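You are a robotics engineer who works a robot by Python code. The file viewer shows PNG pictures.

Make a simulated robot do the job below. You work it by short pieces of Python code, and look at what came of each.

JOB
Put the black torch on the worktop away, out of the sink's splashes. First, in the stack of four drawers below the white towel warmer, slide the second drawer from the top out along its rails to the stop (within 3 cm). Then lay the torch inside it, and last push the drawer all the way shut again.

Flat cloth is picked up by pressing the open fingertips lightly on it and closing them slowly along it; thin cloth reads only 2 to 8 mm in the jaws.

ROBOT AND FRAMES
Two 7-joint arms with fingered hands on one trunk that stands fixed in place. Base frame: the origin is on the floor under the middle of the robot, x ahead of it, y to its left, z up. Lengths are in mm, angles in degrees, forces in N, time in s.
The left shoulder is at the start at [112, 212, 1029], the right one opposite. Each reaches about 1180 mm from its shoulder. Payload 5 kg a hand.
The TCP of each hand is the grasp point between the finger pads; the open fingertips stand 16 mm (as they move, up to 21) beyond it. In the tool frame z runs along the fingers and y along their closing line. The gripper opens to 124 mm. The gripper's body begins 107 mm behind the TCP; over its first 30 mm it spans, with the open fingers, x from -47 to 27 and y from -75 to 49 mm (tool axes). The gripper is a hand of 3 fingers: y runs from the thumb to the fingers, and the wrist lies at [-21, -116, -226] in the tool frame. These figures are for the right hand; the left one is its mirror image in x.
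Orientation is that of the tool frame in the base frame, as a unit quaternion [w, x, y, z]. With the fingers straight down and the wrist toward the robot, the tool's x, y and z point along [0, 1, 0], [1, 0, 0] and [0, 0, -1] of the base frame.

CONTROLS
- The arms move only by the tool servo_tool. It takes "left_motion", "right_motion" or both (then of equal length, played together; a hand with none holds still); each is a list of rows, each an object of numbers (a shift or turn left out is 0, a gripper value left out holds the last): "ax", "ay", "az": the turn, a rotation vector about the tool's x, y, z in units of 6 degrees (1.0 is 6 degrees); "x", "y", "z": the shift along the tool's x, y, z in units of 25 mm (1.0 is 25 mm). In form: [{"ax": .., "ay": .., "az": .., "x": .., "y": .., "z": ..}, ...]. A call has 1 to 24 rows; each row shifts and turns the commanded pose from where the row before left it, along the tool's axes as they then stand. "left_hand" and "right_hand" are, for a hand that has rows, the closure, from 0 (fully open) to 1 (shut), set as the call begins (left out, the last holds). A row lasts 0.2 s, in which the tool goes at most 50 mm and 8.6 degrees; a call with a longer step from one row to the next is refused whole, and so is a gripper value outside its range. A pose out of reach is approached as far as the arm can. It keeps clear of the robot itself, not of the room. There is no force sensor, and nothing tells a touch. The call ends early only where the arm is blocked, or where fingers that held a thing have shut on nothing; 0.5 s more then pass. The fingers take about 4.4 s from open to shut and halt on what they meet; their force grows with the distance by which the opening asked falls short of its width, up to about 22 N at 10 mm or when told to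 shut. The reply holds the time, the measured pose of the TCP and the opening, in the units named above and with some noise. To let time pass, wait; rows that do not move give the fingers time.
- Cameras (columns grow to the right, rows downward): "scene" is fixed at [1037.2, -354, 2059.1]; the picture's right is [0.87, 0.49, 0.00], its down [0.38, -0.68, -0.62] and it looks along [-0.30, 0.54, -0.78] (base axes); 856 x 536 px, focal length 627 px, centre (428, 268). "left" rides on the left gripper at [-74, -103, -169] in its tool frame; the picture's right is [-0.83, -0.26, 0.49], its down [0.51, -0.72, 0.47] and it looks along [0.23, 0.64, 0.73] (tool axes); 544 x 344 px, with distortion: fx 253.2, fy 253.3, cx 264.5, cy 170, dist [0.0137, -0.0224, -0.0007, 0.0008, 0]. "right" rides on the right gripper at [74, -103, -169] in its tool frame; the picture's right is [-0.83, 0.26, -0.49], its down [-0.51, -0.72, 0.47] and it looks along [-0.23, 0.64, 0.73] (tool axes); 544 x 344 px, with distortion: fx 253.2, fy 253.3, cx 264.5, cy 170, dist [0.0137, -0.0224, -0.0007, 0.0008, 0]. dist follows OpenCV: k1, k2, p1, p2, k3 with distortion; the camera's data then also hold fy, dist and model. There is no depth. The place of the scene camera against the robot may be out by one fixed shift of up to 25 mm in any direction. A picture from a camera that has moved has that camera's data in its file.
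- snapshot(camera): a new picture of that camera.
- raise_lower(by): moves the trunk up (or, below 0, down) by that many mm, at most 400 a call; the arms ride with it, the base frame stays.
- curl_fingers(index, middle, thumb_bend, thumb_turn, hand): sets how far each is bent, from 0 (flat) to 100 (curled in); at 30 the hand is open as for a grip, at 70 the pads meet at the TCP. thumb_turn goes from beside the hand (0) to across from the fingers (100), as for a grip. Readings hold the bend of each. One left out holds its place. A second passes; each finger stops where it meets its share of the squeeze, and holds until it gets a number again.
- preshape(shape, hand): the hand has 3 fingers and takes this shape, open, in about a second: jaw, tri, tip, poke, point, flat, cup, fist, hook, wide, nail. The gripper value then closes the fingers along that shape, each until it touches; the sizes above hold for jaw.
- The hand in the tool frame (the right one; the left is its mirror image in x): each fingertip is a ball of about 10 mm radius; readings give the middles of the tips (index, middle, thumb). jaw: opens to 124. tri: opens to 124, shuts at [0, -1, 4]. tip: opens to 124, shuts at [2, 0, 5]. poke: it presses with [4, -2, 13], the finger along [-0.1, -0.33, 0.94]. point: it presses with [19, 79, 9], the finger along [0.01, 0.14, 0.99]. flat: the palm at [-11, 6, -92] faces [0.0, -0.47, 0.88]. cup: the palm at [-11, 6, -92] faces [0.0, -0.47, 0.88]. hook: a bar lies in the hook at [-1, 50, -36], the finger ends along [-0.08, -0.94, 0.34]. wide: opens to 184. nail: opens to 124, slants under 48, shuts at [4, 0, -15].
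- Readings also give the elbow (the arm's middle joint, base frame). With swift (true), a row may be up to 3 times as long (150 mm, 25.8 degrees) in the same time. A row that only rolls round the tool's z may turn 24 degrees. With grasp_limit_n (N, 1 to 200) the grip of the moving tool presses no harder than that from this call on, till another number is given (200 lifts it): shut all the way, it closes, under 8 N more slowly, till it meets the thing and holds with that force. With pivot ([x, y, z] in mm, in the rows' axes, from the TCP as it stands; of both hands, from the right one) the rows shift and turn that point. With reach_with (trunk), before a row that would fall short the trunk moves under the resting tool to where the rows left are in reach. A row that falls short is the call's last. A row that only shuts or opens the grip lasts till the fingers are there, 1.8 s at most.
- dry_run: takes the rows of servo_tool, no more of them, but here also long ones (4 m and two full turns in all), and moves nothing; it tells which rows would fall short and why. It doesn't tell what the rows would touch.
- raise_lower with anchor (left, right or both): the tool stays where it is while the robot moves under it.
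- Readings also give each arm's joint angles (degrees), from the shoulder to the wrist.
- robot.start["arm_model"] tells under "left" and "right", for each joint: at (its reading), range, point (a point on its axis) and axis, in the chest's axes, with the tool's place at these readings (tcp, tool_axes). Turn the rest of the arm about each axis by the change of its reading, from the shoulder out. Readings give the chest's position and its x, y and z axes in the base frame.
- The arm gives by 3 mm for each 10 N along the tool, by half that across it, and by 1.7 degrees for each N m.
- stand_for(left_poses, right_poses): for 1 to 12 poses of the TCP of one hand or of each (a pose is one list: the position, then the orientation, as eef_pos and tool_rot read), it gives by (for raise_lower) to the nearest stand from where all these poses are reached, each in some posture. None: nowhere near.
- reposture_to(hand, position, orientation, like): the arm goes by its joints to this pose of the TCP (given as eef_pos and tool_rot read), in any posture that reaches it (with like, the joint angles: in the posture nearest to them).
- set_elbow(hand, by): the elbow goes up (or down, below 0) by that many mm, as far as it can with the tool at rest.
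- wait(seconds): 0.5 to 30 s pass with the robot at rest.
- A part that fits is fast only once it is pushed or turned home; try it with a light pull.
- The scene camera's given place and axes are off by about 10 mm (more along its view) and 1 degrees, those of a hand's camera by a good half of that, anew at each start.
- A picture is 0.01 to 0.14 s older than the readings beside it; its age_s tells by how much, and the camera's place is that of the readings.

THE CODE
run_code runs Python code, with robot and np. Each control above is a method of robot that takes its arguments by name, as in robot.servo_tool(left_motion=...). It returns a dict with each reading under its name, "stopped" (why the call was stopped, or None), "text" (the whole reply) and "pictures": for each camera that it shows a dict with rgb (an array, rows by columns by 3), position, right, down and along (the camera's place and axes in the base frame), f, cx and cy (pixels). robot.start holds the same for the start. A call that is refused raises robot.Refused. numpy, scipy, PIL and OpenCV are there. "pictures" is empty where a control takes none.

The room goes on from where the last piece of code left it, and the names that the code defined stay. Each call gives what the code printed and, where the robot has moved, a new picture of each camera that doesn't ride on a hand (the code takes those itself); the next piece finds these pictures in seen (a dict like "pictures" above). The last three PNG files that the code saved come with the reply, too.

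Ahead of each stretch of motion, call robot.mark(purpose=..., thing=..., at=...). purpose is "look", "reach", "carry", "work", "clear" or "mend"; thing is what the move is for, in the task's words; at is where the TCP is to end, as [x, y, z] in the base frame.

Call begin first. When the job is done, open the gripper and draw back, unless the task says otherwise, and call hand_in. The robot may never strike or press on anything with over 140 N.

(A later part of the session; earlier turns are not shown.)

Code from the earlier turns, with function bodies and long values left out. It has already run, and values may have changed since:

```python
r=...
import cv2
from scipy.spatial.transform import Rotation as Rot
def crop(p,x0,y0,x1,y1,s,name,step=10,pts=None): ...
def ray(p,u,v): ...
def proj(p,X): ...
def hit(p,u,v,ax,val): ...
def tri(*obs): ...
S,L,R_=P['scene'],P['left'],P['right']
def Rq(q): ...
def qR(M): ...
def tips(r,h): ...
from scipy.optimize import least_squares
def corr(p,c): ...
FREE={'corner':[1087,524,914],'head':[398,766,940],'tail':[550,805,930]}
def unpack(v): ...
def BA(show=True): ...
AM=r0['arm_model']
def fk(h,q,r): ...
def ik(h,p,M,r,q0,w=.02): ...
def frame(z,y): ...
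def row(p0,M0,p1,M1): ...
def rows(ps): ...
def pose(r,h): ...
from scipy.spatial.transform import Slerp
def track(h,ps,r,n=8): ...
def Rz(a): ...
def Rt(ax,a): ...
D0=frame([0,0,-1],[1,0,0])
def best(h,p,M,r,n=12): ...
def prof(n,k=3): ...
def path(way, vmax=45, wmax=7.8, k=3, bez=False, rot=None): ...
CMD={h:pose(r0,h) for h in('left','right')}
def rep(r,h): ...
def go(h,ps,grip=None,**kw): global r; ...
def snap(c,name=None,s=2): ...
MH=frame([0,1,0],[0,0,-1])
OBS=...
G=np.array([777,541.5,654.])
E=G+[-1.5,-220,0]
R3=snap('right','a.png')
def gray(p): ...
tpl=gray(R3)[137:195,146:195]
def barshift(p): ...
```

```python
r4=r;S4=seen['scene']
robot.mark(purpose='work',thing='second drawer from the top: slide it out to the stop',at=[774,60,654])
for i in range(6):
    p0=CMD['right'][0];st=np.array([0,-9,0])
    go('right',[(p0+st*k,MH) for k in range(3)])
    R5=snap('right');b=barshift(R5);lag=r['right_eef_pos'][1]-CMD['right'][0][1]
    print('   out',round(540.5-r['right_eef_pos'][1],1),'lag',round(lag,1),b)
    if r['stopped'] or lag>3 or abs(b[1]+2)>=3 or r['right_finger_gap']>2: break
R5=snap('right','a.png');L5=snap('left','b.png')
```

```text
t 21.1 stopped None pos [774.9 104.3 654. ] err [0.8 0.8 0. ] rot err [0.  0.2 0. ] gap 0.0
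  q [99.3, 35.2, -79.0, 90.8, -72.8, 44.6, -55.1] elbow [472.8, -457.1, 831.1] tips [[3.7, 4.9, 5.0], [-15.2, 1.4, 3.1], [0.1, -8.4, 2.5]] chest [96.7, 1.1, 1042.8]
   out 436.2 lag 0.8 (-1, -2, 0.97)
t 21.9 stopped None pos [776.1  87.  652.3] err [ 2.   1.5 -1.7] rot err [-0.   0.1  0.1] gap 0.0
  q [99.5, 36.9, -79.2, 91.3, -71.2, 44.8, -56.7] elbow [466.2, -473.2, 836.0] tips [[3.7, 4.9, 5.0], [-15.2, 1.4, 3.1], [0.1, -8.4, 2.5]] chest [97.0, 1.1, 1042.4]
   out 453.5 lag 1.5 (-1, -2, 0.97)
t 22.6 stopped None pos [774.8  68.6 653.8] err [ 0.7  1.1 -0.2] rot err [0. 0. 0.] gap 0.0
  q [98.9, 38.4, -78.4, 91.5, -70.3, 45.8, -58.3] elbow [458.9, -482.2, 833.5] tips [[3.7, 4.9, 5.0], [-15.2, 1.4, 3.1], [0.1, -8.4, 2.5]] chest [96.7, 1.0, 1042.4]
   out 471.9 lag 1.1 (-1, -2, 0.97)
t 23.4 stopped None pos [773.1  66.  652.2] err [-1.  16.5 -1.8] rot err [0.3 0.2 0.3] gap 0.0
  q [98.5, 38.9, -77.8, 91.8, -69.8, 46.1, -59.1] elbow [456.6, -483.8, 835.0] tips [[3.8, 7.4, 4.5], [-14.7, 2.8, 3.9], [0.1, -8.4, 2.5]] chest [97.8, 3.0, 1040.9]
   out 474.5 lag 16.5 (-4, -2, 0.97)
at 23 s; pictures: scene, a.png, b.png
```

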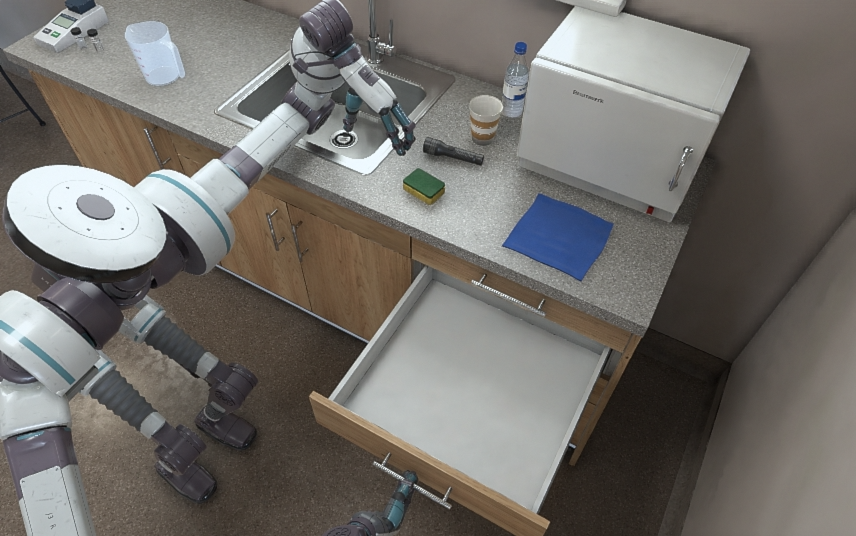

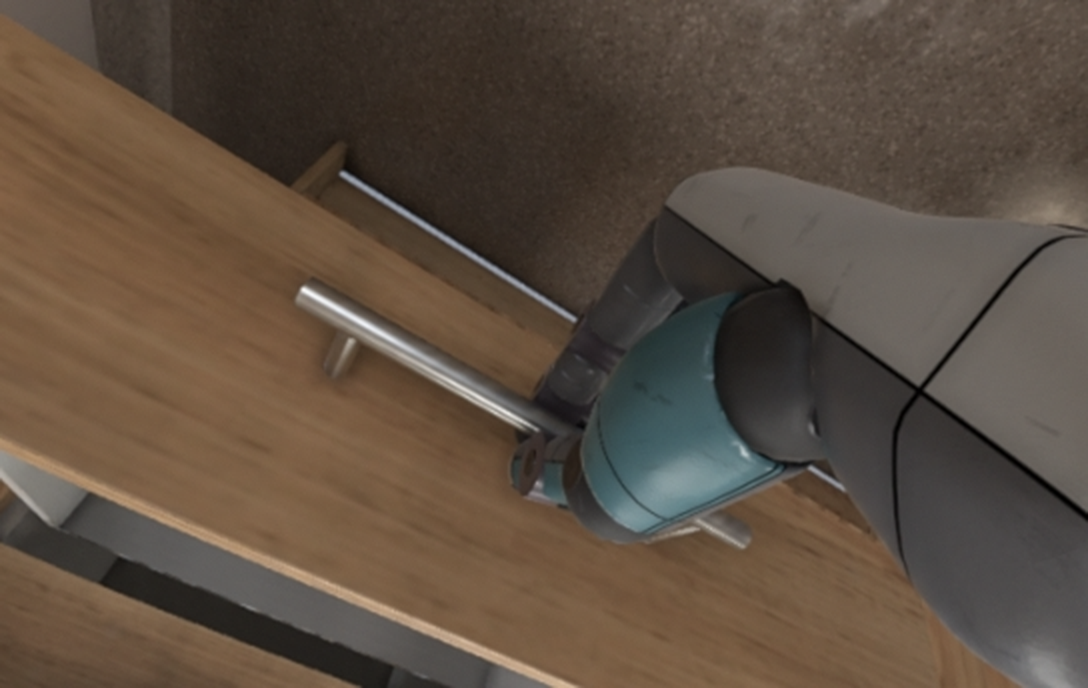

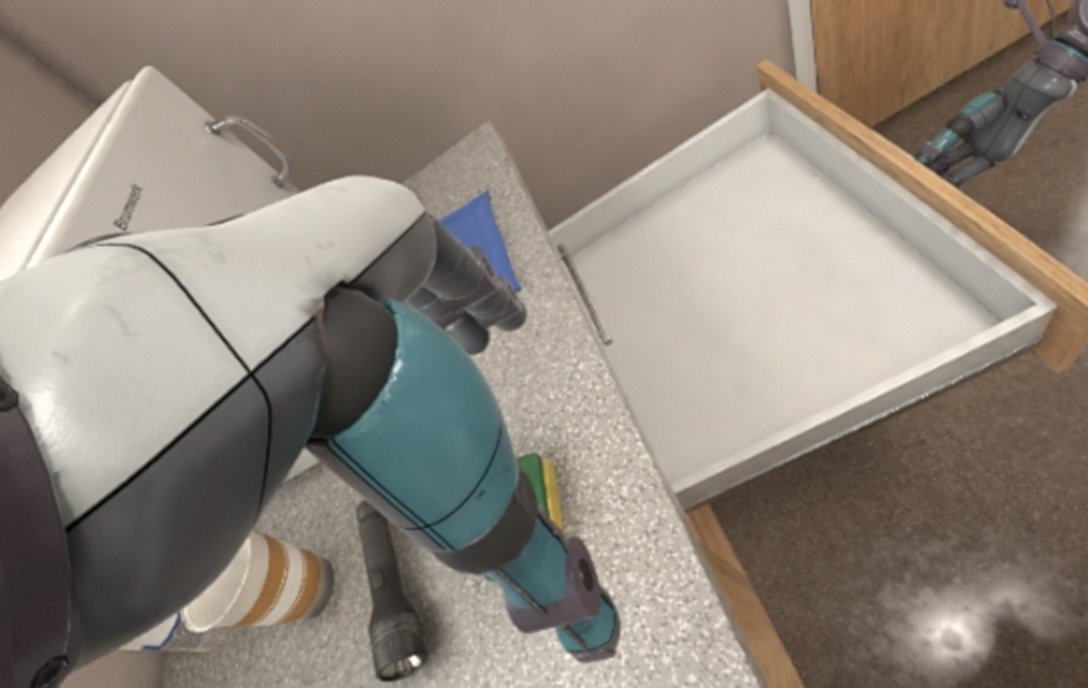

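```python
p0=CMD['right'][0];E=np.array([774.5,67,654])
robot.mark(purpose='work',thing='second drawer from the top: ease the pull at the stop',at=E.tolist())
go('right',[(p0,MH),(E,MH)])
r5=r
L5=snap('left');S5=snap('scene')
crop(L5,360,20,544,200,5,'a.png')
crop(S5,295,250,470,440,5,'b.png')
crop(S5,480,330,650,536,5,'c.png')
print(r['left_eef_pos'],r['left_joint angles'],r['left_elbow'])
```

```text
t 24.0 stopped None pos [773.4  66.3 652.8] err [-1.1 -0.7 -1.2] rot err [ 0.   0.2 -0.2] gap 0.0
  q [98.7, 38.5, -78.0, 91.8, -70.6, 45.9, -58.0] elbow [458.3, -480.6, 831.7] tips [[3.8, 7.4, 4.5], [-14.8, 1.1, 2.9], [0.1, -8.4, 2.5]] chest [96.0, 0.5, 1041.9]
[407.8, 534.2, 1143.8] [1.2, 81.1, 99.0, 121.1, 100.8, -111.7, 24.0] [82.0, 688.7, 1000.2]
at 24 s; pictures: scene, a.png, b.png, c.png
```

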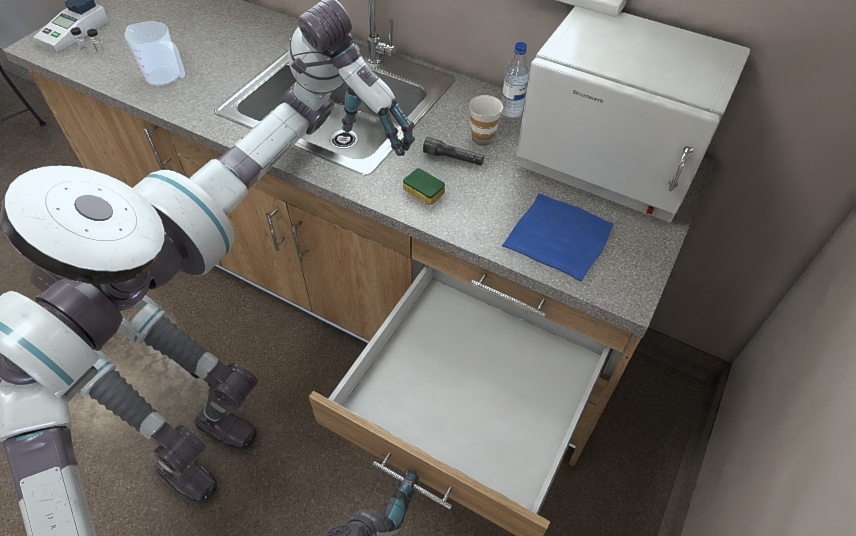

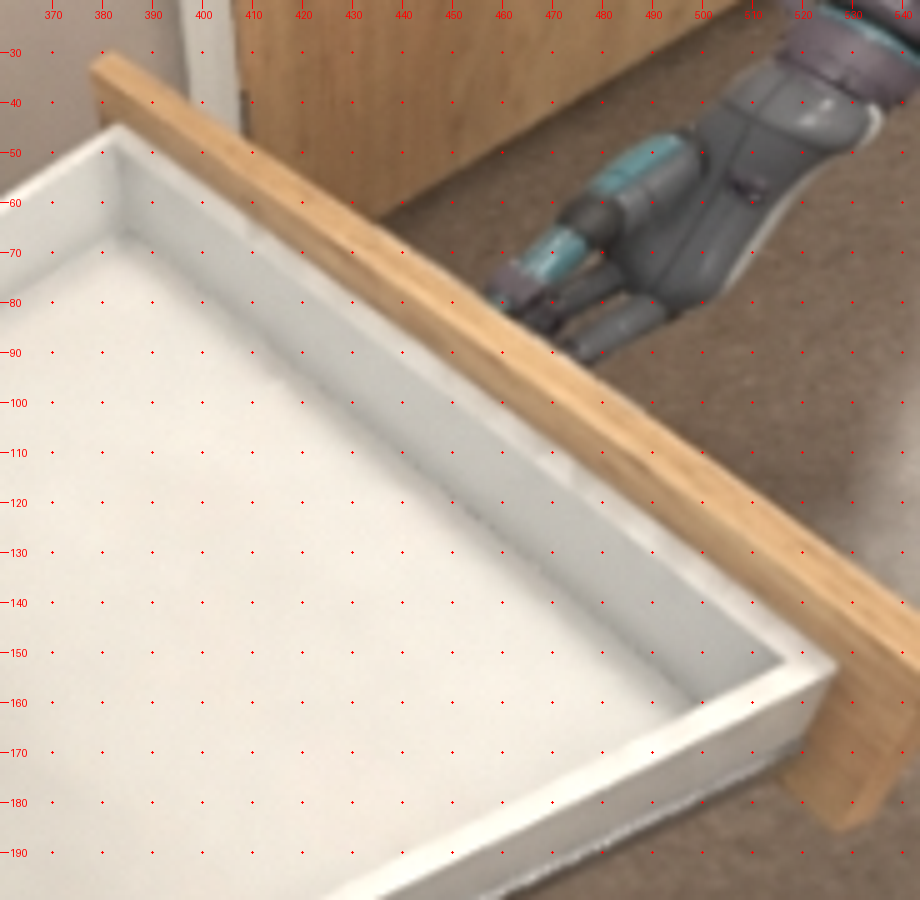

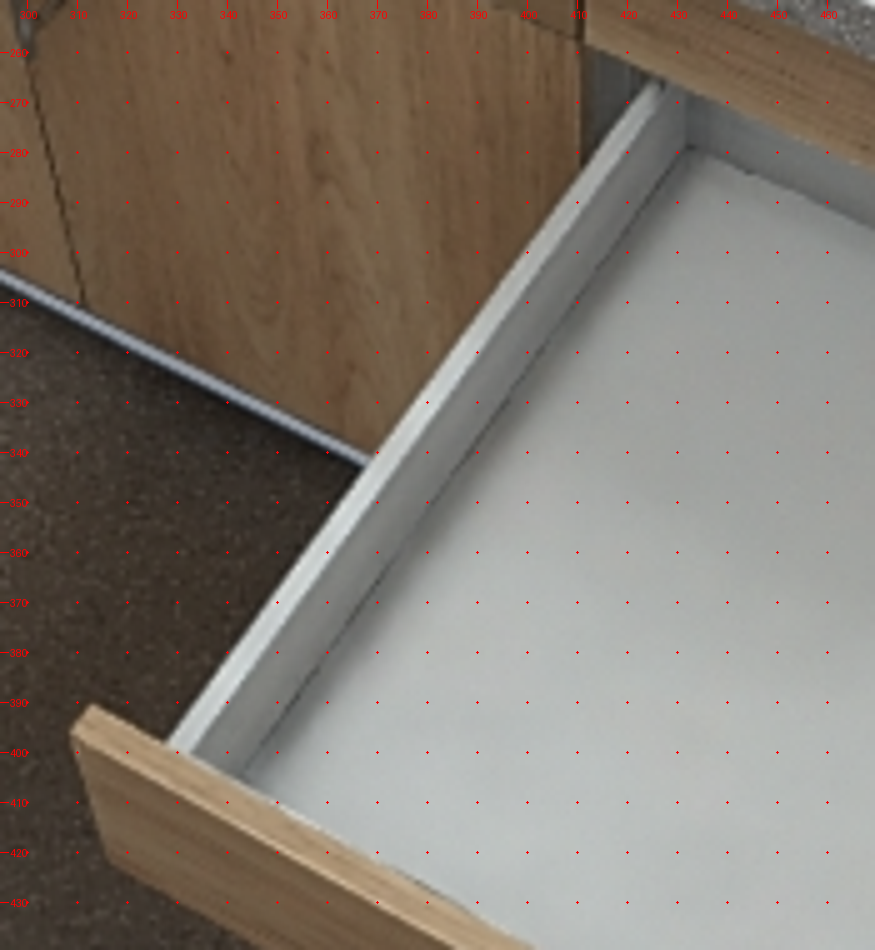

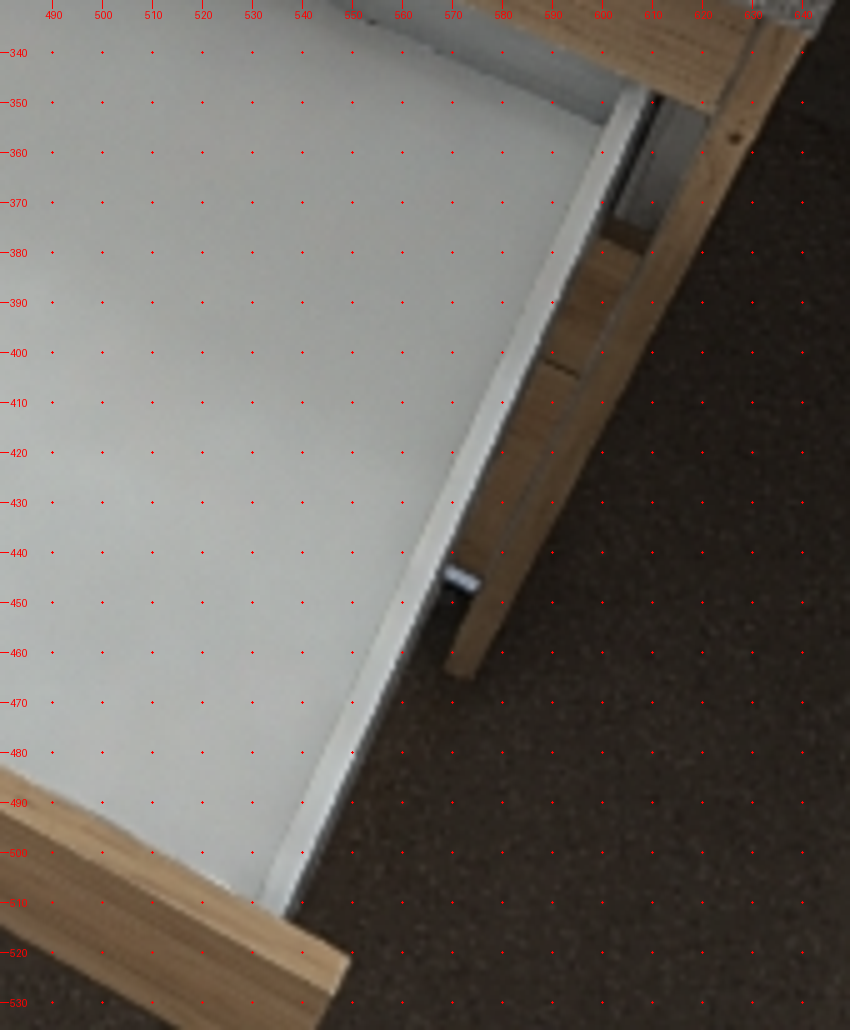

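```python
FREE.update(fc1=[1075,112,725],fc2=[1075,94,725])
OBS+=[('scene',S5,'fc1',(549.7,521.5),.7),('left',L5,'fc1',(377.5,32.3),.7),('scene',S5,'fc2',(546.3,528.5),.7),('left',L5,'fc2',(382,29.5),.7)]
C,pt,sol=BA()
Sc,Lc=corr(S5,C['scene']),corr(L5,C['left'])
print('front left top',hit(Sc,312.5,390.5,2,726).round(1),hit(Sc,308.3,396,2,726).round(1))
for z in (675,680,685,690):
    print(z,'inner top corners',hit(Lc,383.5,47.5,2,z).round(),hit(Lc,516.5,151.7,2,z).round(),'outer',hit(Lc,527,152.7,2,z).round(),'scene L inner',hit(Sc,332,400,2,z).round(),hit(Sc,400,301,2,z).round(),'R inner',hit(Sc,568.5,425,2,z).round())
for z in (595,600,605,610,615):
    print(z,'floor',hit(Lc,385,66,2,z).round(),hit(Lc,498,160.5,2,z).round(),hit(Sc,432.5,278.7,2,z).round(),hit(Sc,343,404.5,2,z).round())
for n,uv,z in [('cupb',(481.5,137),905),('cupt',(485.5,105),1015),('sp3',(444.5,184.5),935),('sp4',(418,167.5),935),('bottle',(512,110),905),('faucet',(374,60),905)]: print(n,hit(Sc,*uv,2,z).round())
print(tri((Sc,485.5,105),(corr(L,C['left']),108,287)))
```

```text
rms 0.484562810535803 max 1.5189501016163074
{'scene': array([ 1.87, -1.39, -3.3 , -0.45,  0.23, -0.48]), 'left': array([-5.57,  1.87, -9.11, -0.34,  0.52, -0.4 ]), 'right': array([-1.62,  0.28,  1.52, -0.19, -0.  ,  0.33])}
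xc,yb,yaw,hl,pl,so,z [ 777.4  529.5   -0.4  100.4   80.1   38.9  799.1  654.3  509.1  385.1 1097.5  567.5] [0.8 1.8 0.3 0.5 0.6 0.9 2.  1.5 2.2 2.8 3.6 4. ]
{'corner': array([1097.2,  529.6,  907.5]), 'head': array([395.3, 787.1, 931.8]), 'tail': array([552.6, 822.4, 917.5]), 'fc1': array([1078.3,  109.9,  722.7]), 'fc2': array([1077.6,   93.8,  722.3])} [3.1 3.5 4.  2.4 5.1 5.2 2.8 5.6 5.5 2.1 2.2 4.1 2.1 2.2 4.2]
front left top [479.7 109.5 726. ] [479.6  93.2 726. ]
675 inner top corners [1051.  111.  675.] [528. 114. 675.] outer [516. 102. 675.] scene L inner [514. 130. 675.] [506. 460. 675.] R inner [1034.  352.  675.]
680 inner top corners [1045.  114.  680.] [526. 117. 680.] outer [514. 105. 680.] scene L inner [516. 128. 680.] [508. 457. 680.] R inner [1034.  350.  680.]
685 inner top corners [1040.  116.  685.] [524. 120. 685.] outer [512. 108. 685.] scene L inner [518. 126. 685.] [510. 454. 685.] R inner [1034.  347.  685.]
690 inner top corners [1034.  119.  690.] [523. 122. 690.] outer [511. 110. 690.] scene L inner [520. 125. 690.] [512. 451. 690.] R inner [1034.  345.  690.]
595 floor [1053.  116.  595.] [558. 115. 595.] [517. 623. 595.] [515. 161. 595.]
600 floor [1048.  118.  600.] [556. 117. 600.] [519. 619. 600.] [517. 160. 600.]
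605 floor [1043.  120.  605.] [554. 120. 605.] [521. 616. 605.] [519. 158. 605.]
610 floor [1037.  123.  610.] [552. 122. 610.] [522. 613. 610.] [520. 156. 610.]
615 floor [1032.  125.  615.] [551. 124. 615.] [524. 609. 615.] [522. 154. 615.]
cupb [504. 919. 905.]
cupt [ 506.  919. 1015.]
sp3 [518. 674. 935.]
sp4 [428. 695. 935.]
bottle [ 528. 1071.  905.]
faucet [  45. 1080.  905.]
(array([ 508.1,  915.2, 1018.1]), [0.1, 0.1])
at 24 s; pictures: none, as the robot has not moved
```

```python
def ike(h,p,M,r,q0,ez):
    lo,hi=np.array(AM[h]['range']).T
    def f(q):
        a,B,J=fk(h,q,r); return np.r_[a-p,Rot.from_matrix(B@M.T).as_rotvec()*300,.01*(q-q0),.1*(J[3][2]-ez)]
    s=least_squares(f,np.clip(q0,lo+1,hi-1),bounds=(lo,hi)); return s.x,np.linalg.norm(s.fun[:6])
q=np.array(r['left_joint angles'],float);qs=q.copy();pL=pose(r,'left')
for ez in range(1000,1320,20):
    q,e=ike('left',*pL,r,q,ez)
    if ez%60==40: print(ez,q.round(),round(e,1),fk('left',q,r)[2][3].round())
T=np.array([485,807,926.]);Mg=Rz(102.6)@D0
def track2(ps,q,ezs,n=10):
    for a,b,e0,e1 in zip(ps[:-1],ps[1:],ezs[:-1],ezs[1:]):
        sl=Slerp([0,1],Rot.from_matrix([a[1],b[1]]));w=0
        for t in np.linspace(0,1,n+1)[1:]:
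            q,e=ike('left',a[0]+t*(b[0]-a[0]),sl(t).as_matrix(),r,q,e0+t*(e1-e0));w=max(w,e)
        J=fk('left',q,r)[2];print('  ',b[0].round(),q.round(),round(w,1),'elbow',J[3].round(),'wrist',J[5].round())
    return q
qp=track2([pL,(T+[0,-10,90],Mg)],q,[1300,1300])
print('joint interp')
for t in np.linspace(0,1,9):
    a,B,J=fk('left',qs+t*(qp-qs),r);print(a.round(),B[:,2].round(2),J[3].round())
qg=track2([(T+[0,-10,90],Mg),(T,Mg),(T+[0,-10,90],Mg)],qp,[1300,1270,1300])
for yaw in(0,30,60,90):
    Mp=Rz(yaw)@D0;print(yaw)
    track2([(T+[0,-10,90],Mg),(np.array([740,340,1000.]),Mp),(np.array([740,340,628.]),Mp)],qg,[1300,1300,1180])
```

```text
1000 [   5.   81.   96.  121.  100. -112.   24.] 0.0 [  87.  690. 1000.]
1060 [-52.  74. 143. 121. 107. -98.  21.] 0.0 [  -1.  678. 1060.]
1120 [-60.  70. 147. 121. 109. -94.  19.] 0.6 [ -25.  669. 1080.]
1180 [-60.  70. 147. 121. 109. -93.  19.] 1.5 [ -28.  668. 1082.]
1240 [-60.  69. 147. 121. 109. -92.  19.] 2.5 [ -31.  667. 1083.]
1300 [-61.  69. 147. 121. 109. -92.  19.] 3.7 [ -35.  665. 1085.]
   [ 485.  797. 1016.] [ -66.   80.  128.  103.   58. -115.   91.] 18.8 elbow [  62.  688. 1065.] wrist [ 472.  684. 1233.]
joint interp
[ 406.  535. 1144.] [-0.  0. -1.] [  83.  690. 1002.]
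[ 425.  562. 1129.] [-0.04 -0.07 -1.  ] [  77.  690. 1007.]
[ 443.  591. 1112.] [-0.06 -0.13 -0.99] [  71.  690. 1013.]
[ 458.  622. 1094.] [-0.06 -0.17 -0.98] [  66.  690. 1020.]
[ 469.  656. 1075.] [-0.05 -0.19 -0.98] [  63.  689. 1028.]
[ 478.  691. 1056.] [-0.02 -0.18 -0.98] [  60.  689. 1036.]
[ 482.  727. 1038.] [ 0.01 -0.15 -0.99] [  59.  689. 1046.]
[ 484.  765. 1022.] [ 0.03 -0.09 -1.  ] [  60.  688. 1055.]
[ 481.  802. 1008.] [ 0.04  0.   -1.  ] [  62.  688. 1065.]
   [485. 807. 926.] [ -66.   79.  117.  105.   59. -109.   97.] 14.7 elbow [  55.  688. 1061.] wrist [ 488.  689. 1152.]
   [ 485.  797. 1016.] [ -66.   80.  128.  103.   58. -115.   91.] 18.8 elbow [  62.  688. 1065.] wrist [ 472.  684. 1233.]
0
   [ 740.  340. 1000.] [ 18. 127.  26. 113.  96. -49.  47.] 9.7 elbow [ 248.  584. 1300.] wrist [ 624.  361. 1225.]
   [740. 340. 628.] [-18. 132.  19. 114.  33. -31. 101.] 0.0 elbow [ 403.  563. 1180.] wrist [624. 361. 853.]
30
   [ 740.  340. 1000.] [ 12. 129.  35. 114.  85. -69.  83.] 17.3 elbow [ 284.  569. 1300.] wrist [ 629.  301. 1225.]
   [740. 340. 628.] [-21. 137.  24. 115.  45. -52. 122.] 0.0 elbow [ 437.  531. 1180.] wrist [629. 301. 853.]
60
   [ 740.  340. 1000.] [  4. 134.  43. 110.  87. -89. 109.] 37.7 elbow [ 336.  539. 1300.] wrist [ 664.  250. 1225.]
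   [740. 340. 628.] [-24. 143.  28. 111.  63. -66. 140.] 0.0 elbow [ 477.  484. 1180.] wrist [664. 250. 853.]
90
   [ 740.  340. 1000.] [  -2.  140.   46.  102.   97. -104.  133.] 73.8 elbow [ 382.  502. 1300.] wrist [ 719.  224. 1225.]
   [740. 340. 628.] [-28. 147.  33. 103.  83. -76. 155.] 0.2 elbow [ 502.  456. 1163.] wrist [719. 224. 854.]
at 24 s; pictures: none, as the robot has not moved
```

```python
for ty in (0,-5):
  Mg=Rz(102.6)@D0@Rt('y',ty)
  PG=T+[0,-8,95]
  for ez in (1230,1290):
    qp,e=ike('left',PG,Mg,r,np.array([60,120,-30,104,80,-85,106.]),ez)
    print('ty',ty,'ez',ez,qp.round(),round(e,1))
    if ty==0:
      for t in np.linspace(0,1,9):
        a,B,J=fk('left',qs+t*(qp-qs),r);print('     ',a.round(),B[:,2].round(2),J[3].round(),J[5].round())
    qg=track2([(PG,Mg),(T,Mg),(PG,Mg)],qp,[ez,ez-20,ez])
    for yaw in(0,):
      Mp=Rz(yaw)@D0@Rt('y',ty)
      track2([(PG,Mg),(np.array([720,350,1000.]),Mp),(np.array([740,340,628.]),Mp)],qg,[ez,ez,1190])
```

```text
ty 0 ez 1230 [ 65. 118. -24. 101.  79. -97.  99.] 0.0
      [ 406.  535. 1144.] [-0.  0. -1.] [  83.  690. 1002.] [ 290.  556. 1370.]
      [ 461.  519. 1132.] [-0.07 -0.07 -0.99] [ 115.  692. 1027.] [ 360.  543. 1364.]
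      [ 507.  510. 1117.] [-0.13 -0.12 -0.98] [ 137.  690. 1057.] [ 421.  527. 1355.]
      [ 545.  513. 1099.] [-0.16 -0.15 -0.97] [ 149.  687. 1090.] [ 471.  515. 1342.]
      [ 571.  533. 1079.] [-0.17 -0.16 -0.97] [ 150.  681. 1125.] [ 508.  515. 1325.]
      [ 582.  574. 1060.] [-0.15 -0.16 -0.98] [ 140.  673. 1158.] [ 532.  531. 1306.]
      [ 575.  635. 1044.] [-0.1  -0.13 -0.99] [ 119.  665. 1188.] [ 539.  565. 1286.]
      [ 545.  713. 1032.] [-0.05 -0.08 -1.  ] [  88.  655. 1213.] [ 526.  617. 1267.]
      [ 485.  799. 1021.] [ 0.  0. -1.] [  48.  643. 1230.] [ 489.  681. 1246.]
   [485. 807. 926.] [ 66. 116. -34. 104.  75. -90. 105.] 0.0 elbow [  52.  653. 1210.] wrist [ 489.  689. 1151.]
   [ 485.  799. 1021.] [ 65. 118. -24. 101.  79. -97.  99.] 0.0 elbow [  48.  643. 1230.] wrist [ 489.  681. 1246.]
   [ 720.  350. 1000.] [ 13. 117.  38. 115.  89. -60.  47.] 0.0 elbow [ 243.  628. 1230.] wrist [ 604.  371. 1225.]
   [740. 340. 628.] [-17. 133.  17. 114.  32. -30. 105.] 0.0 elbow [ 409.  553. 1190.] wrist [624. 361. 853.]
ty 0 ez 1290 [ 58. 126. -26. 101.  86. -88. 101.] 0.0
      [ 406.  535. 1144.] [-0.  0. -1.] [  83.  690. 1002.] [ 290.  556. 1370.]
      [ 468.  509. 1131.] [-0.08 -0.07 -0.99] [ 119.  692. 1034.] [ 369.  536. 1364.]
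      [ 519.  490. 1113.] [-0.15 -0.12 -0.98] [ 145.  689. 1071.] [ 437.  512. 1353.]
      [ 560.  487. 1090.] [-0.2  -0.15 -0.97] [ 159.  682. 1112.] [ 492.  495. 1335.]
      [ 588.  505. 1066.] [-0.21 -0.17 -0.96] [ 161.  673. 1154.] [ 533.  492. 1314.]
      [ 600.  548. 1043.] [-0.19 -0.16 -0.97] [ 151.  661. 1195.] [ 556.  510. 1291.]
      [ 591.  615. 1027.] [-0.14 -0.14 -0.98] [ 130.  647. 1232.] [ 560.  549. 1271.]
      [ 555.  702. 1020.] [-0.07 -0.09 -0.99] [  97.  630. 1265.] [ 539.  609. 1256.]
      [ 485.  799. 1021.] [ 0.  0. -1.] [  54.  611. 1290.] [ 489.  681. 1246.]
   [485. 807. 926.] [ 57. 123. -33. 104.  81. -81. 107.] 0.0 elbow [  68.  625. 1270.] wrist [ 489.  689. 1151.]
   [ 485.  799. 1021.] [ 58. 126. -26. 101.  86. -88. 101.] 0.0 elbow [  54.  611. 1290.] wrist [ 489.  681. 1246.]
   [ 720.  350. 1000.] [ 21. 125.  24. 115.  95. -51.  47.] 0.0 elbow [ 229.  597. 1290.] wrist [ 604.  371. 1225.]
   [740. 340. 628.] [-17. 133.  17. 114.  32. -30. 105.] 0.0 elbow [ 409.  553. 1190.] wrist [624. 361. 853.]
ty -5 ez 1230 [ 70. 119. -28. 104.  78. -93. 103.] 0.0
   [485. 807. 926.] [ 71. 117. -38. 107.  74. -86. 109.] 0.0 elbow [  33.  650. 1210.] wrist [ 470.  685. 1149.]
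   [ 485.  799. 1021.] [ 70. 119. -28. 104.  78. -93. 103.] 0.0 elbow [  29.  640. 1230.] wrist [ 470.  677. 1244.]
   [ 720.  350. 1000.] [ 15. 117.  34. 115.  94. -56.  46.] 0.0 elbow [ 232.  631. 1230.] wrist [ 604.  391. 1223.]
   [740. 340. 628.] [-16. 132.  15. 113.  28. -24. 110.] 0.0 elbow [ 402.  559. 1190.] wrist [624. 381. 851.]
ty -5 ez 1290 [ 62. 126. -29. 104.  85. -84. 104.] 0.0
   [485. 807. 926.] [ 60. 124. -36. 107.  79. -77. 111.] 0.0 elbow [  49.  622. 1270.] wrist [ 470.  685. 1149.]
   [ 485.  799. 1021.] [ 62. 126. -29. 104.  85. -84. 104.] 0.0 elbow [  35.  608. 1290.] wrist [ 470.  677. 1244.]
   [ 720.  350. 1000.] [ 23. 124.  21. 115. 100. -46.  45.] 0.0 elbow [ 220.  600. 1290.] wrist [ 604.  391. 1223.]
   [740. 340. 628.] [-16. 132.  15. 113.  28. -24. 110.] 0.0 elbow [ 402.  559. 1190.] wrist [624. 381. 851.]
at 24 s; pictures: none, as the robot has not moved
```

```python
Mg=Rz(102.6)@D0@Rt('x',-9)@Rt('y',-4)
T=np.array([477,805,927.])
PG=T-140*Mg[:,2]+[4,-18,0]
qp,e=ike('left',PG,Mg,r,np.array([60,120,-30,104,80,-85,106.]),1285);print(PG,qp.round(),e)
ok=e<1
for t in np.linspace(0,1,11):
    a,B,J=fk('left',qs+t*(qp-qs),r);f=a+B@[0,91,0];print('     ',a.round(),'fingers',f.round(),'thumb',(a+B@[0,-83,15]).round(),J[3].round())
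    ok&=f[1]<865 and a[2]>1020
if ok:
    robot.mark(purpose='reach',thing='black torch',at=PG.tolist())
    r=robot.reposture_to(hand='left',position=PG.tolist(),orientation=qR(Mg),like=qp.tolist());CMD['left']=(PG,Mg);rep(r,'left');rep(r,'right')
    L6=snap('left','a.png');r6=r
```

```text
[ 476.23516751  763.5483157  1064.9395334 ] [ 64. 125. -23. 110.  77. -95. 107.] 0.0003424396041589505
      [ 406.  535. 1144.] fingers [ 497.  535. 1144.] thumb [ 323.  535. 1129.] [  83.  690. 1002.]
      [ 452.  514. 1136.] fingers [ 543.  522. 1131.] thumb [ 369.  506. 1126.] [ 113.  692. 1027.]
      [ 492.  496. 1127.] fingers [ 581.  514. 1117.] thumb [ 410.  478. 1121.] [ 135.  691. 1056.]
      [ 525.  485. 1115.] fingers [ 610.  515. 1101.] thumb [ 446.  457. 1113.] [ 150.  687. 1089.]
      [ 552.  486. 1103.] fingers [ 631.  529. 1087.] thumb [ 478.  445. 1102.] [ 156.  681. 1123.]
      [ 571.  500. 1090.] fingers [ 640.  556. 1075.] thumb [ 505.  447. 1088.] [ 155.  673. 1157.]
      [ 581.  528. 1078.] fingers [ 638.  598. 1067.] thumb [ 526.  464. 1073.] [ 145.  663. 1190.]
      [ 579.  572. 1070.] fingers [ 621.  652. 1064.] thumb [ 539.  498. 1060.] [ 127.  652. 1220.]
      [ 563.  628. 1065.] fingers [ 586.  716. 1067.] thumb [ 541.  548. 1049.] [ 101.  639. 1247.]
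      [ 529.  693. 1064.] fingers [ 532.  784. 1073.] thumb [ 527.  612. 1042.] [  69.  625. 1269.]
      [ 476.  764. 1065.] fingers [ 457.  851. 1079.] thumb [ 495.  686. 1037.] [  30.  610. 1285.]
t 28.9 stopped None pos [ 475.7  763.8 1064.4] err [-0.5  0.3 -0.5] rot err [-0.3  0.1 -0.2] gap 123.5
  q [64.3, 124.8, -22.6, 109.9, 76.8, -95.9, 106.8] elbow [29.9, 611.8, 1282.1] tips [[-8.9, 71.1, 3.9], [16.5, 71.0, 5.2], [0.2, -72.2, 1.8]] chest [96.6, -0.4, 1042.0]
t 28.9 stopped None pos [773.1  66.4 652.7] err [-1.4 -0.6 -1.3] rot err [-0.1  0.2  0. ] gap 0.0
  q [98.9, 38.5, -78.5, 91.6, -70.3, 45.7, -58.3] elbow [463.5, -481.6, 837.5] tips [[4.1, 6.3, 4.4], [-14.2, 0.3, 3.4], [0.1, -8.4, 2.5]] chest [96.6, -0.4, 1042.0]
at 29 s; pictures: scene, a.png
```

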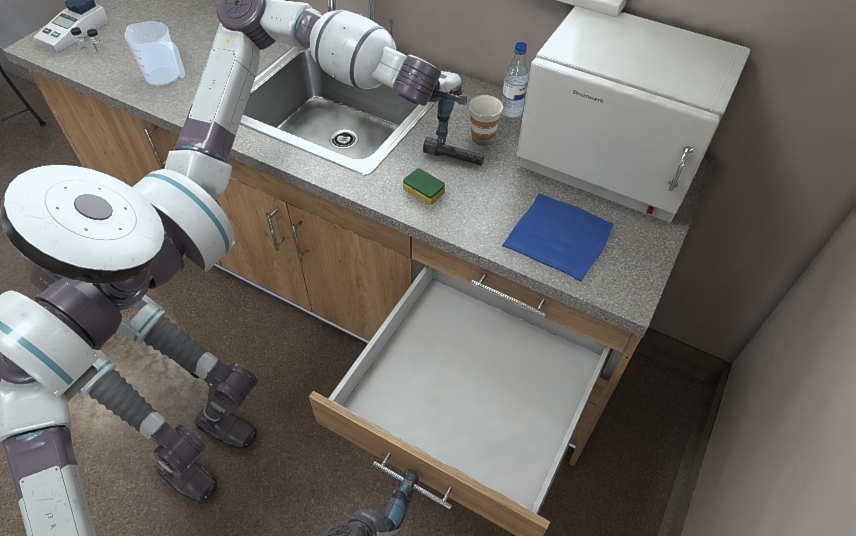

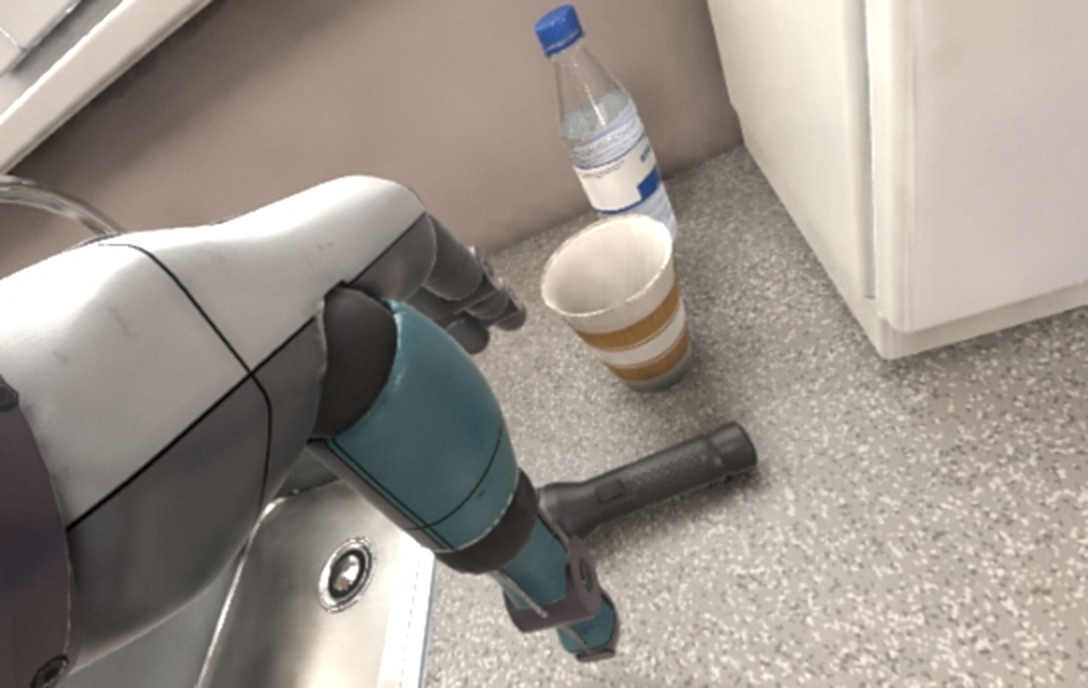

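```python
Lc=corr(L6,C['left'])
ax=(pt['tail']-pt['head']);ax/=np.linalg.norm(ax)
pp=[proj(Lc,pt['head']+ax*s) for s in range(0,170,20)]+[proj(Lc,np.array([508,915.5,1018])+43*np.array([np.cos(a),np.sin(a),0])) for a in np.linspace(0,6.28,16)]
crop(L6,255,95,460,285,5,'a.png',pts=pp)
crop(S,495,35,545,180,7,'b.png')
crop(L6,255,0,315,40,10,'c.png')
```

```text
at 29 s; pictures: a.png, b.png, c.png
```

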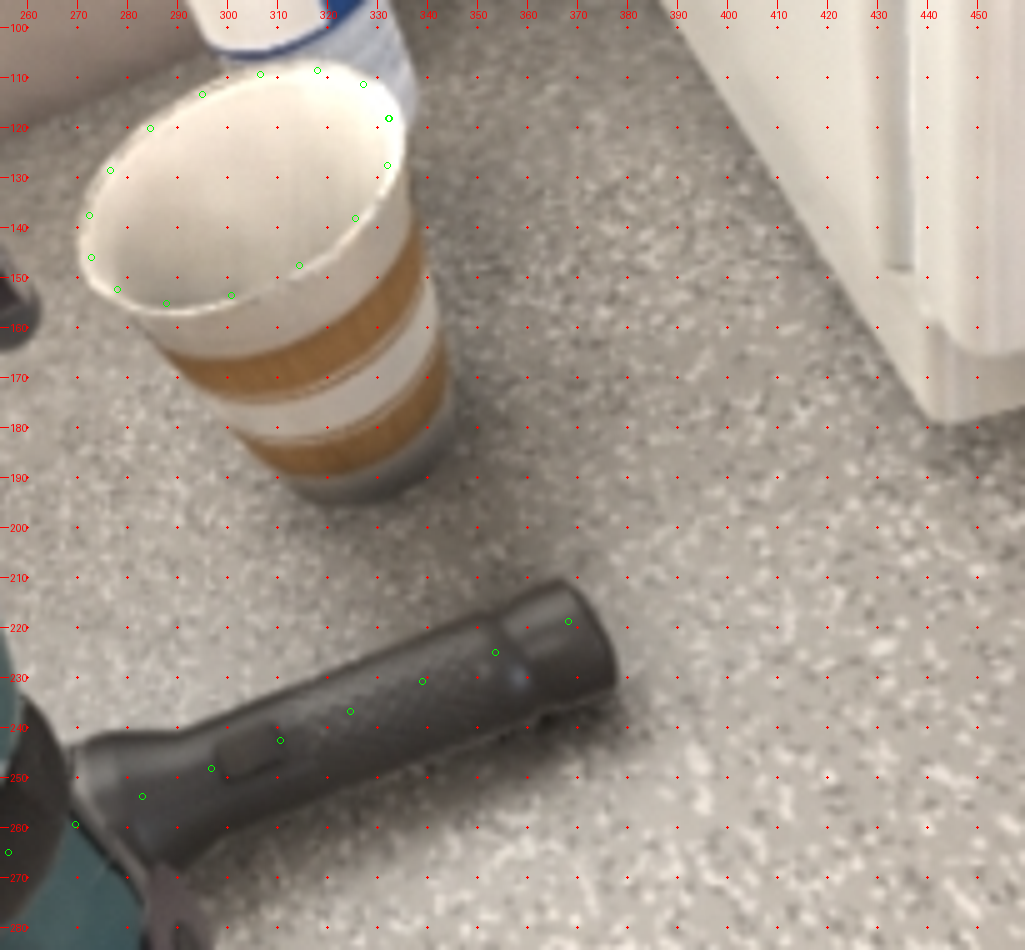

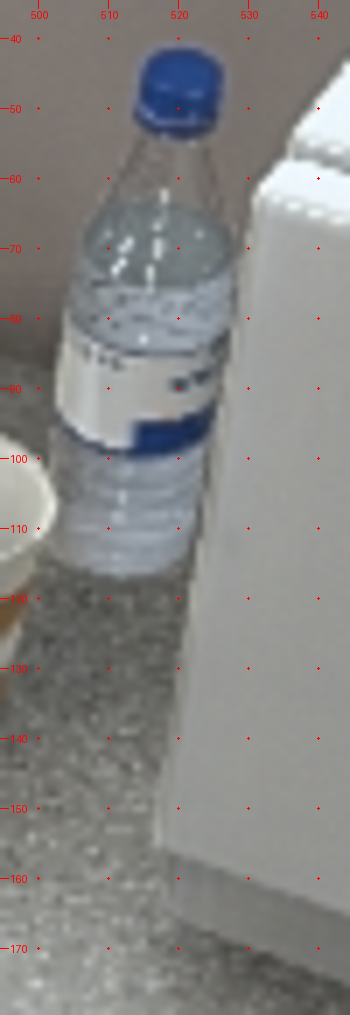

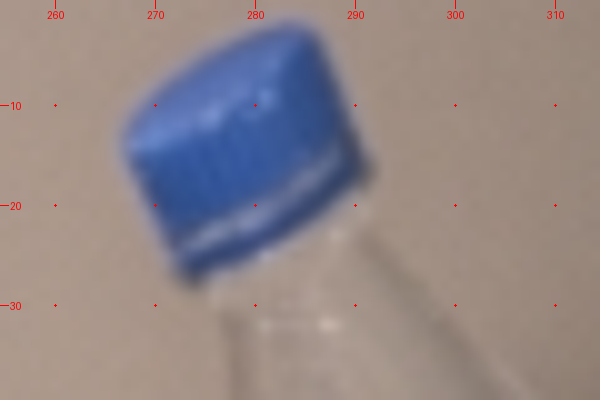

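```python
FREE.update(btn=[465,800,940],cup=[508,915,1018],cap=[528,1070,1110],wfoot=[650,860,906])
OBS+=[('left',L6,'tail',(372.7,221.2),1),('left',L6,'btn',(304.5,245),1),('left',L,'btn',(188.5,288.5),1.2),('scene',S,'btn',(450,147),.8),
('left',L6,'cup',(304,130),1.2),('scene',S,'cup',(485.5,105),.7),('left',L6,'cap',(276,7.5),1),('scene',S,'cap',(520.6,44.7),.7),('left',L6,'wfoot',(443,180),1.5),('scene',S,'wfoot',(518.3,166.5),1.2)]
C,pt,sol=BA()
Lc=corr(L6,C['left'])
ax=(pt['tail']-pt['head']);print(np.linalg.norm(ax));ax/=np.linalg.norm(ax);print(ax,np.degrees(np.arctan2(ax[1],ax[0])))
for uv in [(320,229.5),(328,250),(345,219.5),(353,241),(366.5,210),(378,232),(272,243),(286,268)]:
    o,d=ray(Lc,*uv);n=np.cross(d,ax);n/=np.linalg.norm(n);s=np.linalg.lstsq(np.c_[ax,-d],o-pt['head'],rcond=None)[0][0];print(uv,'off axis',round((o-pt['head'])@n,1),'s',round(s))
print('btn',(pt['btn']-pt['head'])@ax,pt['btn']-pt['head']-ax*((pt['btn']-pt['head'])@ax))
```

```text
rms 0.47815813845012717 max 1.5513561399502256
{'scene': array([ 1.49, -1.23, -2.56, -0.45,  0.24, -0.51]), 'left': array([-6.21,  1.58, -5.95, -0.33,  0.59, -0.29]), 'right': array([-1.57,  0.31,  1.7 , -0.2 , -0.02,  0.33])}
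xc,yb,yaw,hl,pl,so,z [ 777.5  529.5   -0.5  100.2   80.    38.9  799.   654.3  509.2  385.4 1097.6  567.8] [0.8 1.6 0.3 0.5 0.6 0.9 1.9 1.4 2.  2.7 3.6 3.9]
{'corner': array([1097. ,  529.6,  907.1]), 'head': array([396.8, 784.3, 934.4]), 'tail': array([553.7, 817.3, 920.4]), 'fc1': array([1078.1,  110.5,  721.2]), 'fc2': array([1077.5,   94.4,  720.8]), 'btn': array([470.1, 793. , 946.8]), 'cup': array([ 514.4,  899.1, 1030.2]), 'cap': array([ 528.9, 1058.9, 1125.5]), 'wfoot': array([646.7, 850.9, 914.9])} [ 3.1  3.5  4.   1.7  4.1  4.7  1.4  3.3  5.   2.   2.2  3.7  2.   2.2  3.7  1.3  2.1  3.3  3.5 11.8  9.4  2.   6.6  3.1  2.   4.7  6.2]
160.95981900306708
[ 0.97487651  0.20506694 -0.0869675 ] 11.879078265559563
(320, 229.5) off axis -14.1 s 97
(328, 250) off axis 12.6 s 96
(345, 219.5) off axis -14.0 s 131
(353, 241) off axis 13.4 s 129
(366.5, 210) off axis -14.9 s 160
(378, 232) off axis 14.3 s 161
(272, 243) off axis -21.2 s 31
(286, 268) off axis 14.2 s 37
btn 72.11519233756941 [ 2.9538306  -6.12869713 18.66015275]
at 29 s; pictures: none, as the robot has not moved
```

```python
Mg=Rz(102)@D0@Rt('x',-9)@Rt('y',-4)
P2=np.array([476,781,990.])
ps=path([CMD['left'],(np.array([476,765,1025.]),Mg),(P2,Mg)],bez=True,vmax=9,k=3)
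print(len(ps)-1,robot.dry_run(left_motion=rows(ps))['text'])
robot.mark(purpose='reach',thing='black torch',at=P2.tolist())
go('left',ps,.56);r7=r
L7=snap('left','a.png')
Lc=corr(L7,C['left'])
crop(L7,240,30,500,290,4,'b.png',pts=[proj(Lc,pt['head']+ax*s) for s in range(1,170,20)]+[proj(Lc,pt[k]) for k in('btn','cup','wfoot')]+[proj(Lc,t) for t in tips(r,'left')])
```

```text
12 every row is in reach
left fingertips at the last pose, as now bent (base frame): [[471.0, 852.0, 998.0], [446.0, 847.0, 995.0], [491.0, 712.0, 977.0]]
t 31.5 stopped None pos [476.7 780.6 989.5] err [ 0.7 -0.4 -0.5] rot err [-0.2  0.   0.2] gap 55.0
  q [65.7, 121.9, -30.7, 112.2, 71.6, -91.2, 111.0] elbow [33.3, 628.9, 1258.0] tips [[-8.6, 36.0, 5.7], [16.6, 37.0, 4.2], [0.6, -37.3, 3.0]] chest [96.8, -0.3, 1042.0]
at 32 s; pictures: scene, a.png, b.png
```

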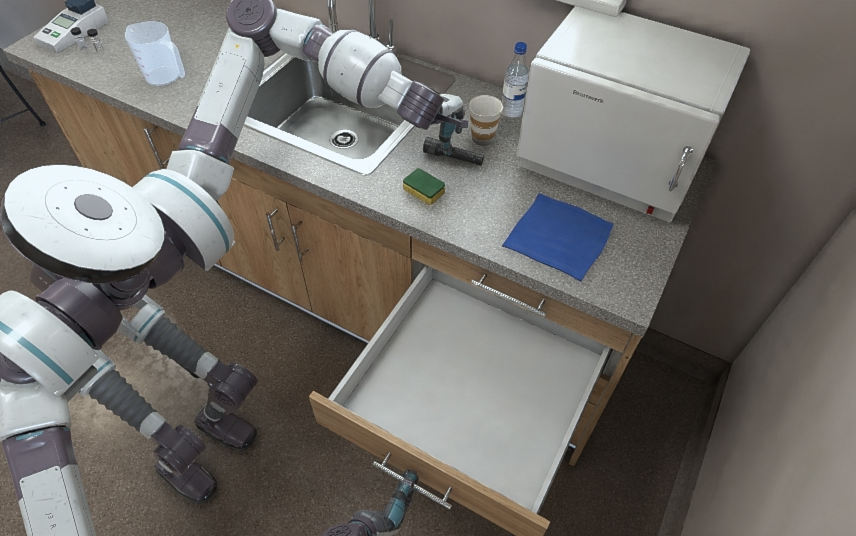

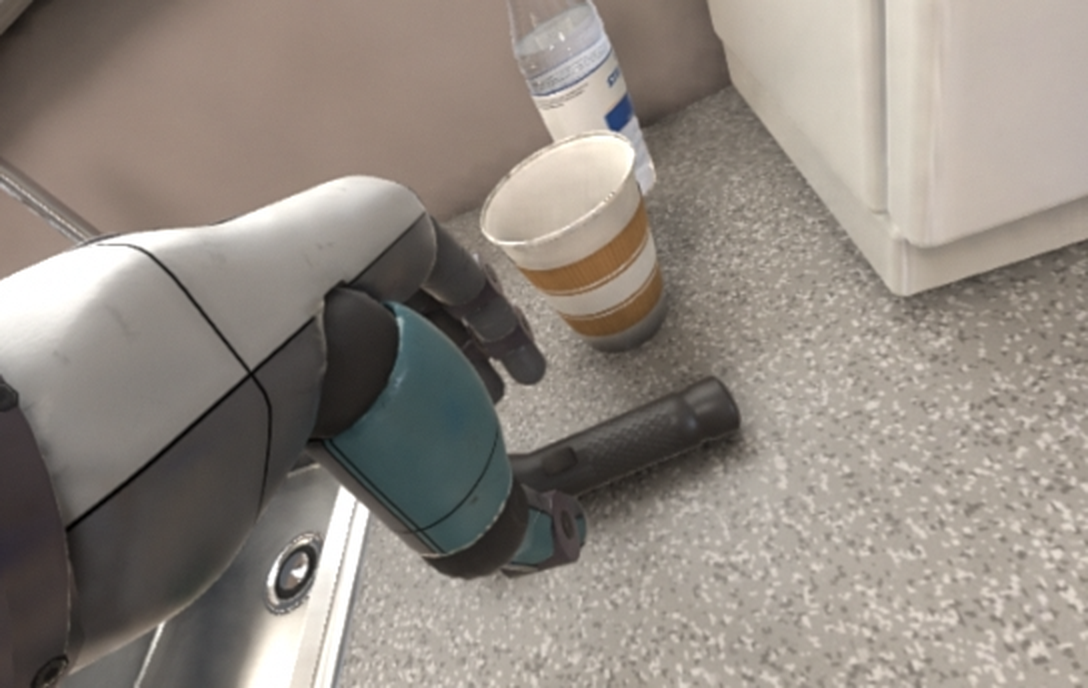

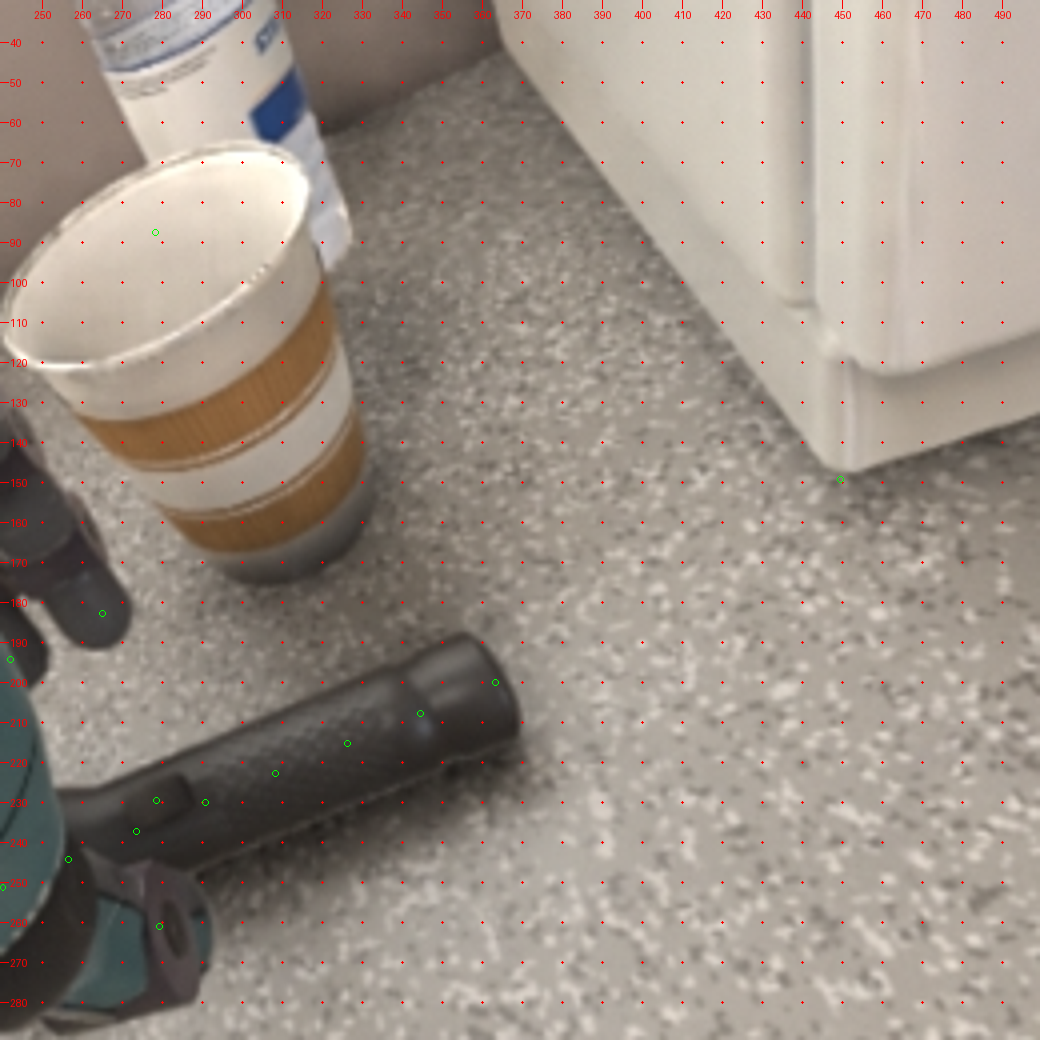

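```python
OBS+=[('left',L7,'tail',(363.2,200.7),1),('left',L7,'btn',(279.3,230.2),1),('left',L7,'cup',(280,90.5),1.5),('left',L7,'wfoot',(450.5,148),1.2),('left',L7,tips(r7,'left')[0],(262.3,181.5),1.2),('left',L,'cup',(108,287),2.5)]
C,pt,sol=BA()
def ortho(p,z,x0,x1,y0,y1,st=1.):
    X,Y=np.meshgrid(np.arange(x0,x1,st),np.arange(y0,y1,st));Pw=np.stack([X,Y,np.full_like(X,z)],-1)
    uv=proj(p,Pw).astype(np.float32);g=cv2.remap(gray(p).astype(np.float32),uv[0],uv[1],cv2.INTER_LINEAR);return g-cv2.GaussianBlur(g,(0,0),6)
A,B=corr(L6,C['left']),corr(L7,C['left'])
for reg in [(480,560,720,780),(580,630,780,900)]:
    sc=[(round(float(np.corrcoef(ortho(A,z,*reg).ravel(),ortho(B,z,*reg).ravel())[0,1]),2),z) for z in range(890,925)];print(sorted(sc)[-3:])
ax=(pt['tail']-pt['head']);ax/=np.linalg.norm(ax);print(pt['head']+85*ax,np.degrees(np.arctan2(ax[1],ax[0])))
```

```text
rms 0.5094971721152556 max 1.6670407900838313
{'scene': array([ 0.95, -0.84, -0.74, -0.44,  0.27, -0.45]), 'left': array([-5.15,  2.4 , -5.32, -0.26,  0.55, -0.26]), 'right': array([-1.63,  0.22,  1.71, -0.2 , -0.  ,  0.33])}
xc,yb,yaw,hl,pl,so,z [ 777.6  529.3   -0.5  100.1   79.9   38.8  798.7  654.4  509.4  385.8 1097.4  567.4] [0.8 1.6 0.3 0.5 0.6 0.9 1.9 1.4 2.  2.7 3.6 3.9]
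{'corner': array([1096.7,  529.1,  907.2]), 'head': array([397.2, 784.6, 933. ]), 'tail': array([553.9, 817.2, 919. ]), 'fc1': array([1077.5,  110.3,  721.2]), 'fc2': array([1076.8,   94.3,  720.7]), 'btn': array([470.6, 793.1, 945.1]), 'cup': array([ 511.8,  911.9, 1019. ]), 'cap': array([ 529.5, 1059.4, 1124.4]), 'wfoot': array([647.3, 850.2, 915.7])} [3.1 3.5 3.9 1.6 4.  4.6 1.1 3.3 4.8 2.  2.1 3.6 2.  2.1 3.6 1.2 1.9 3.  1.6 4.9 3.5 1.9 6.4 2.9 1.9 4.1 5.2]
[(0.89, 904), (0.89, 905), (0.89, 906)]
[(0.96, 900), (0.96, 901), (0.96, 902)]
[480.113193   801.88424243 925.57914022] 11.763115521271242
at 32 s; pictures: none, as the robot has not moved
```

```python
T=np.array([481,802,926.])
robot.mark(purpose='reach',thing='black torch',at=T.tolist())
go('left',path([CMD['left'],(np.array([480,798,957.]),Mg),(T,Mg)],bez=True,vmax=15,k=2))
L8=snap('left','a.png')
if not r['stopped'] and np.linalg.norm(pose(r,'left')[0]-T)<4:
    go('left',[CMD['left']]*2,1.0)
L9=snap('left','b.png')
```

```text
t 33.3 stopped None pos [482.3 801.2 931.5] err [ 1.3 -0.8  5.5] rot err [-0.5 -0.2  0. ] gap 55.0
  q [65.2, 118.9, -36.1, 111.3, 67.6, -87.0, 113.7] elbow [45.4, 638.8, 1233.5] tips [[-8.6, 36.0, 5.7], [16.6, 37.0, 4.2], [0.6, -37.3, 3.0]] chest [96.5, -0.5, 1043.4]
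at 33 s; pictures: scene, a.png, b.png
```

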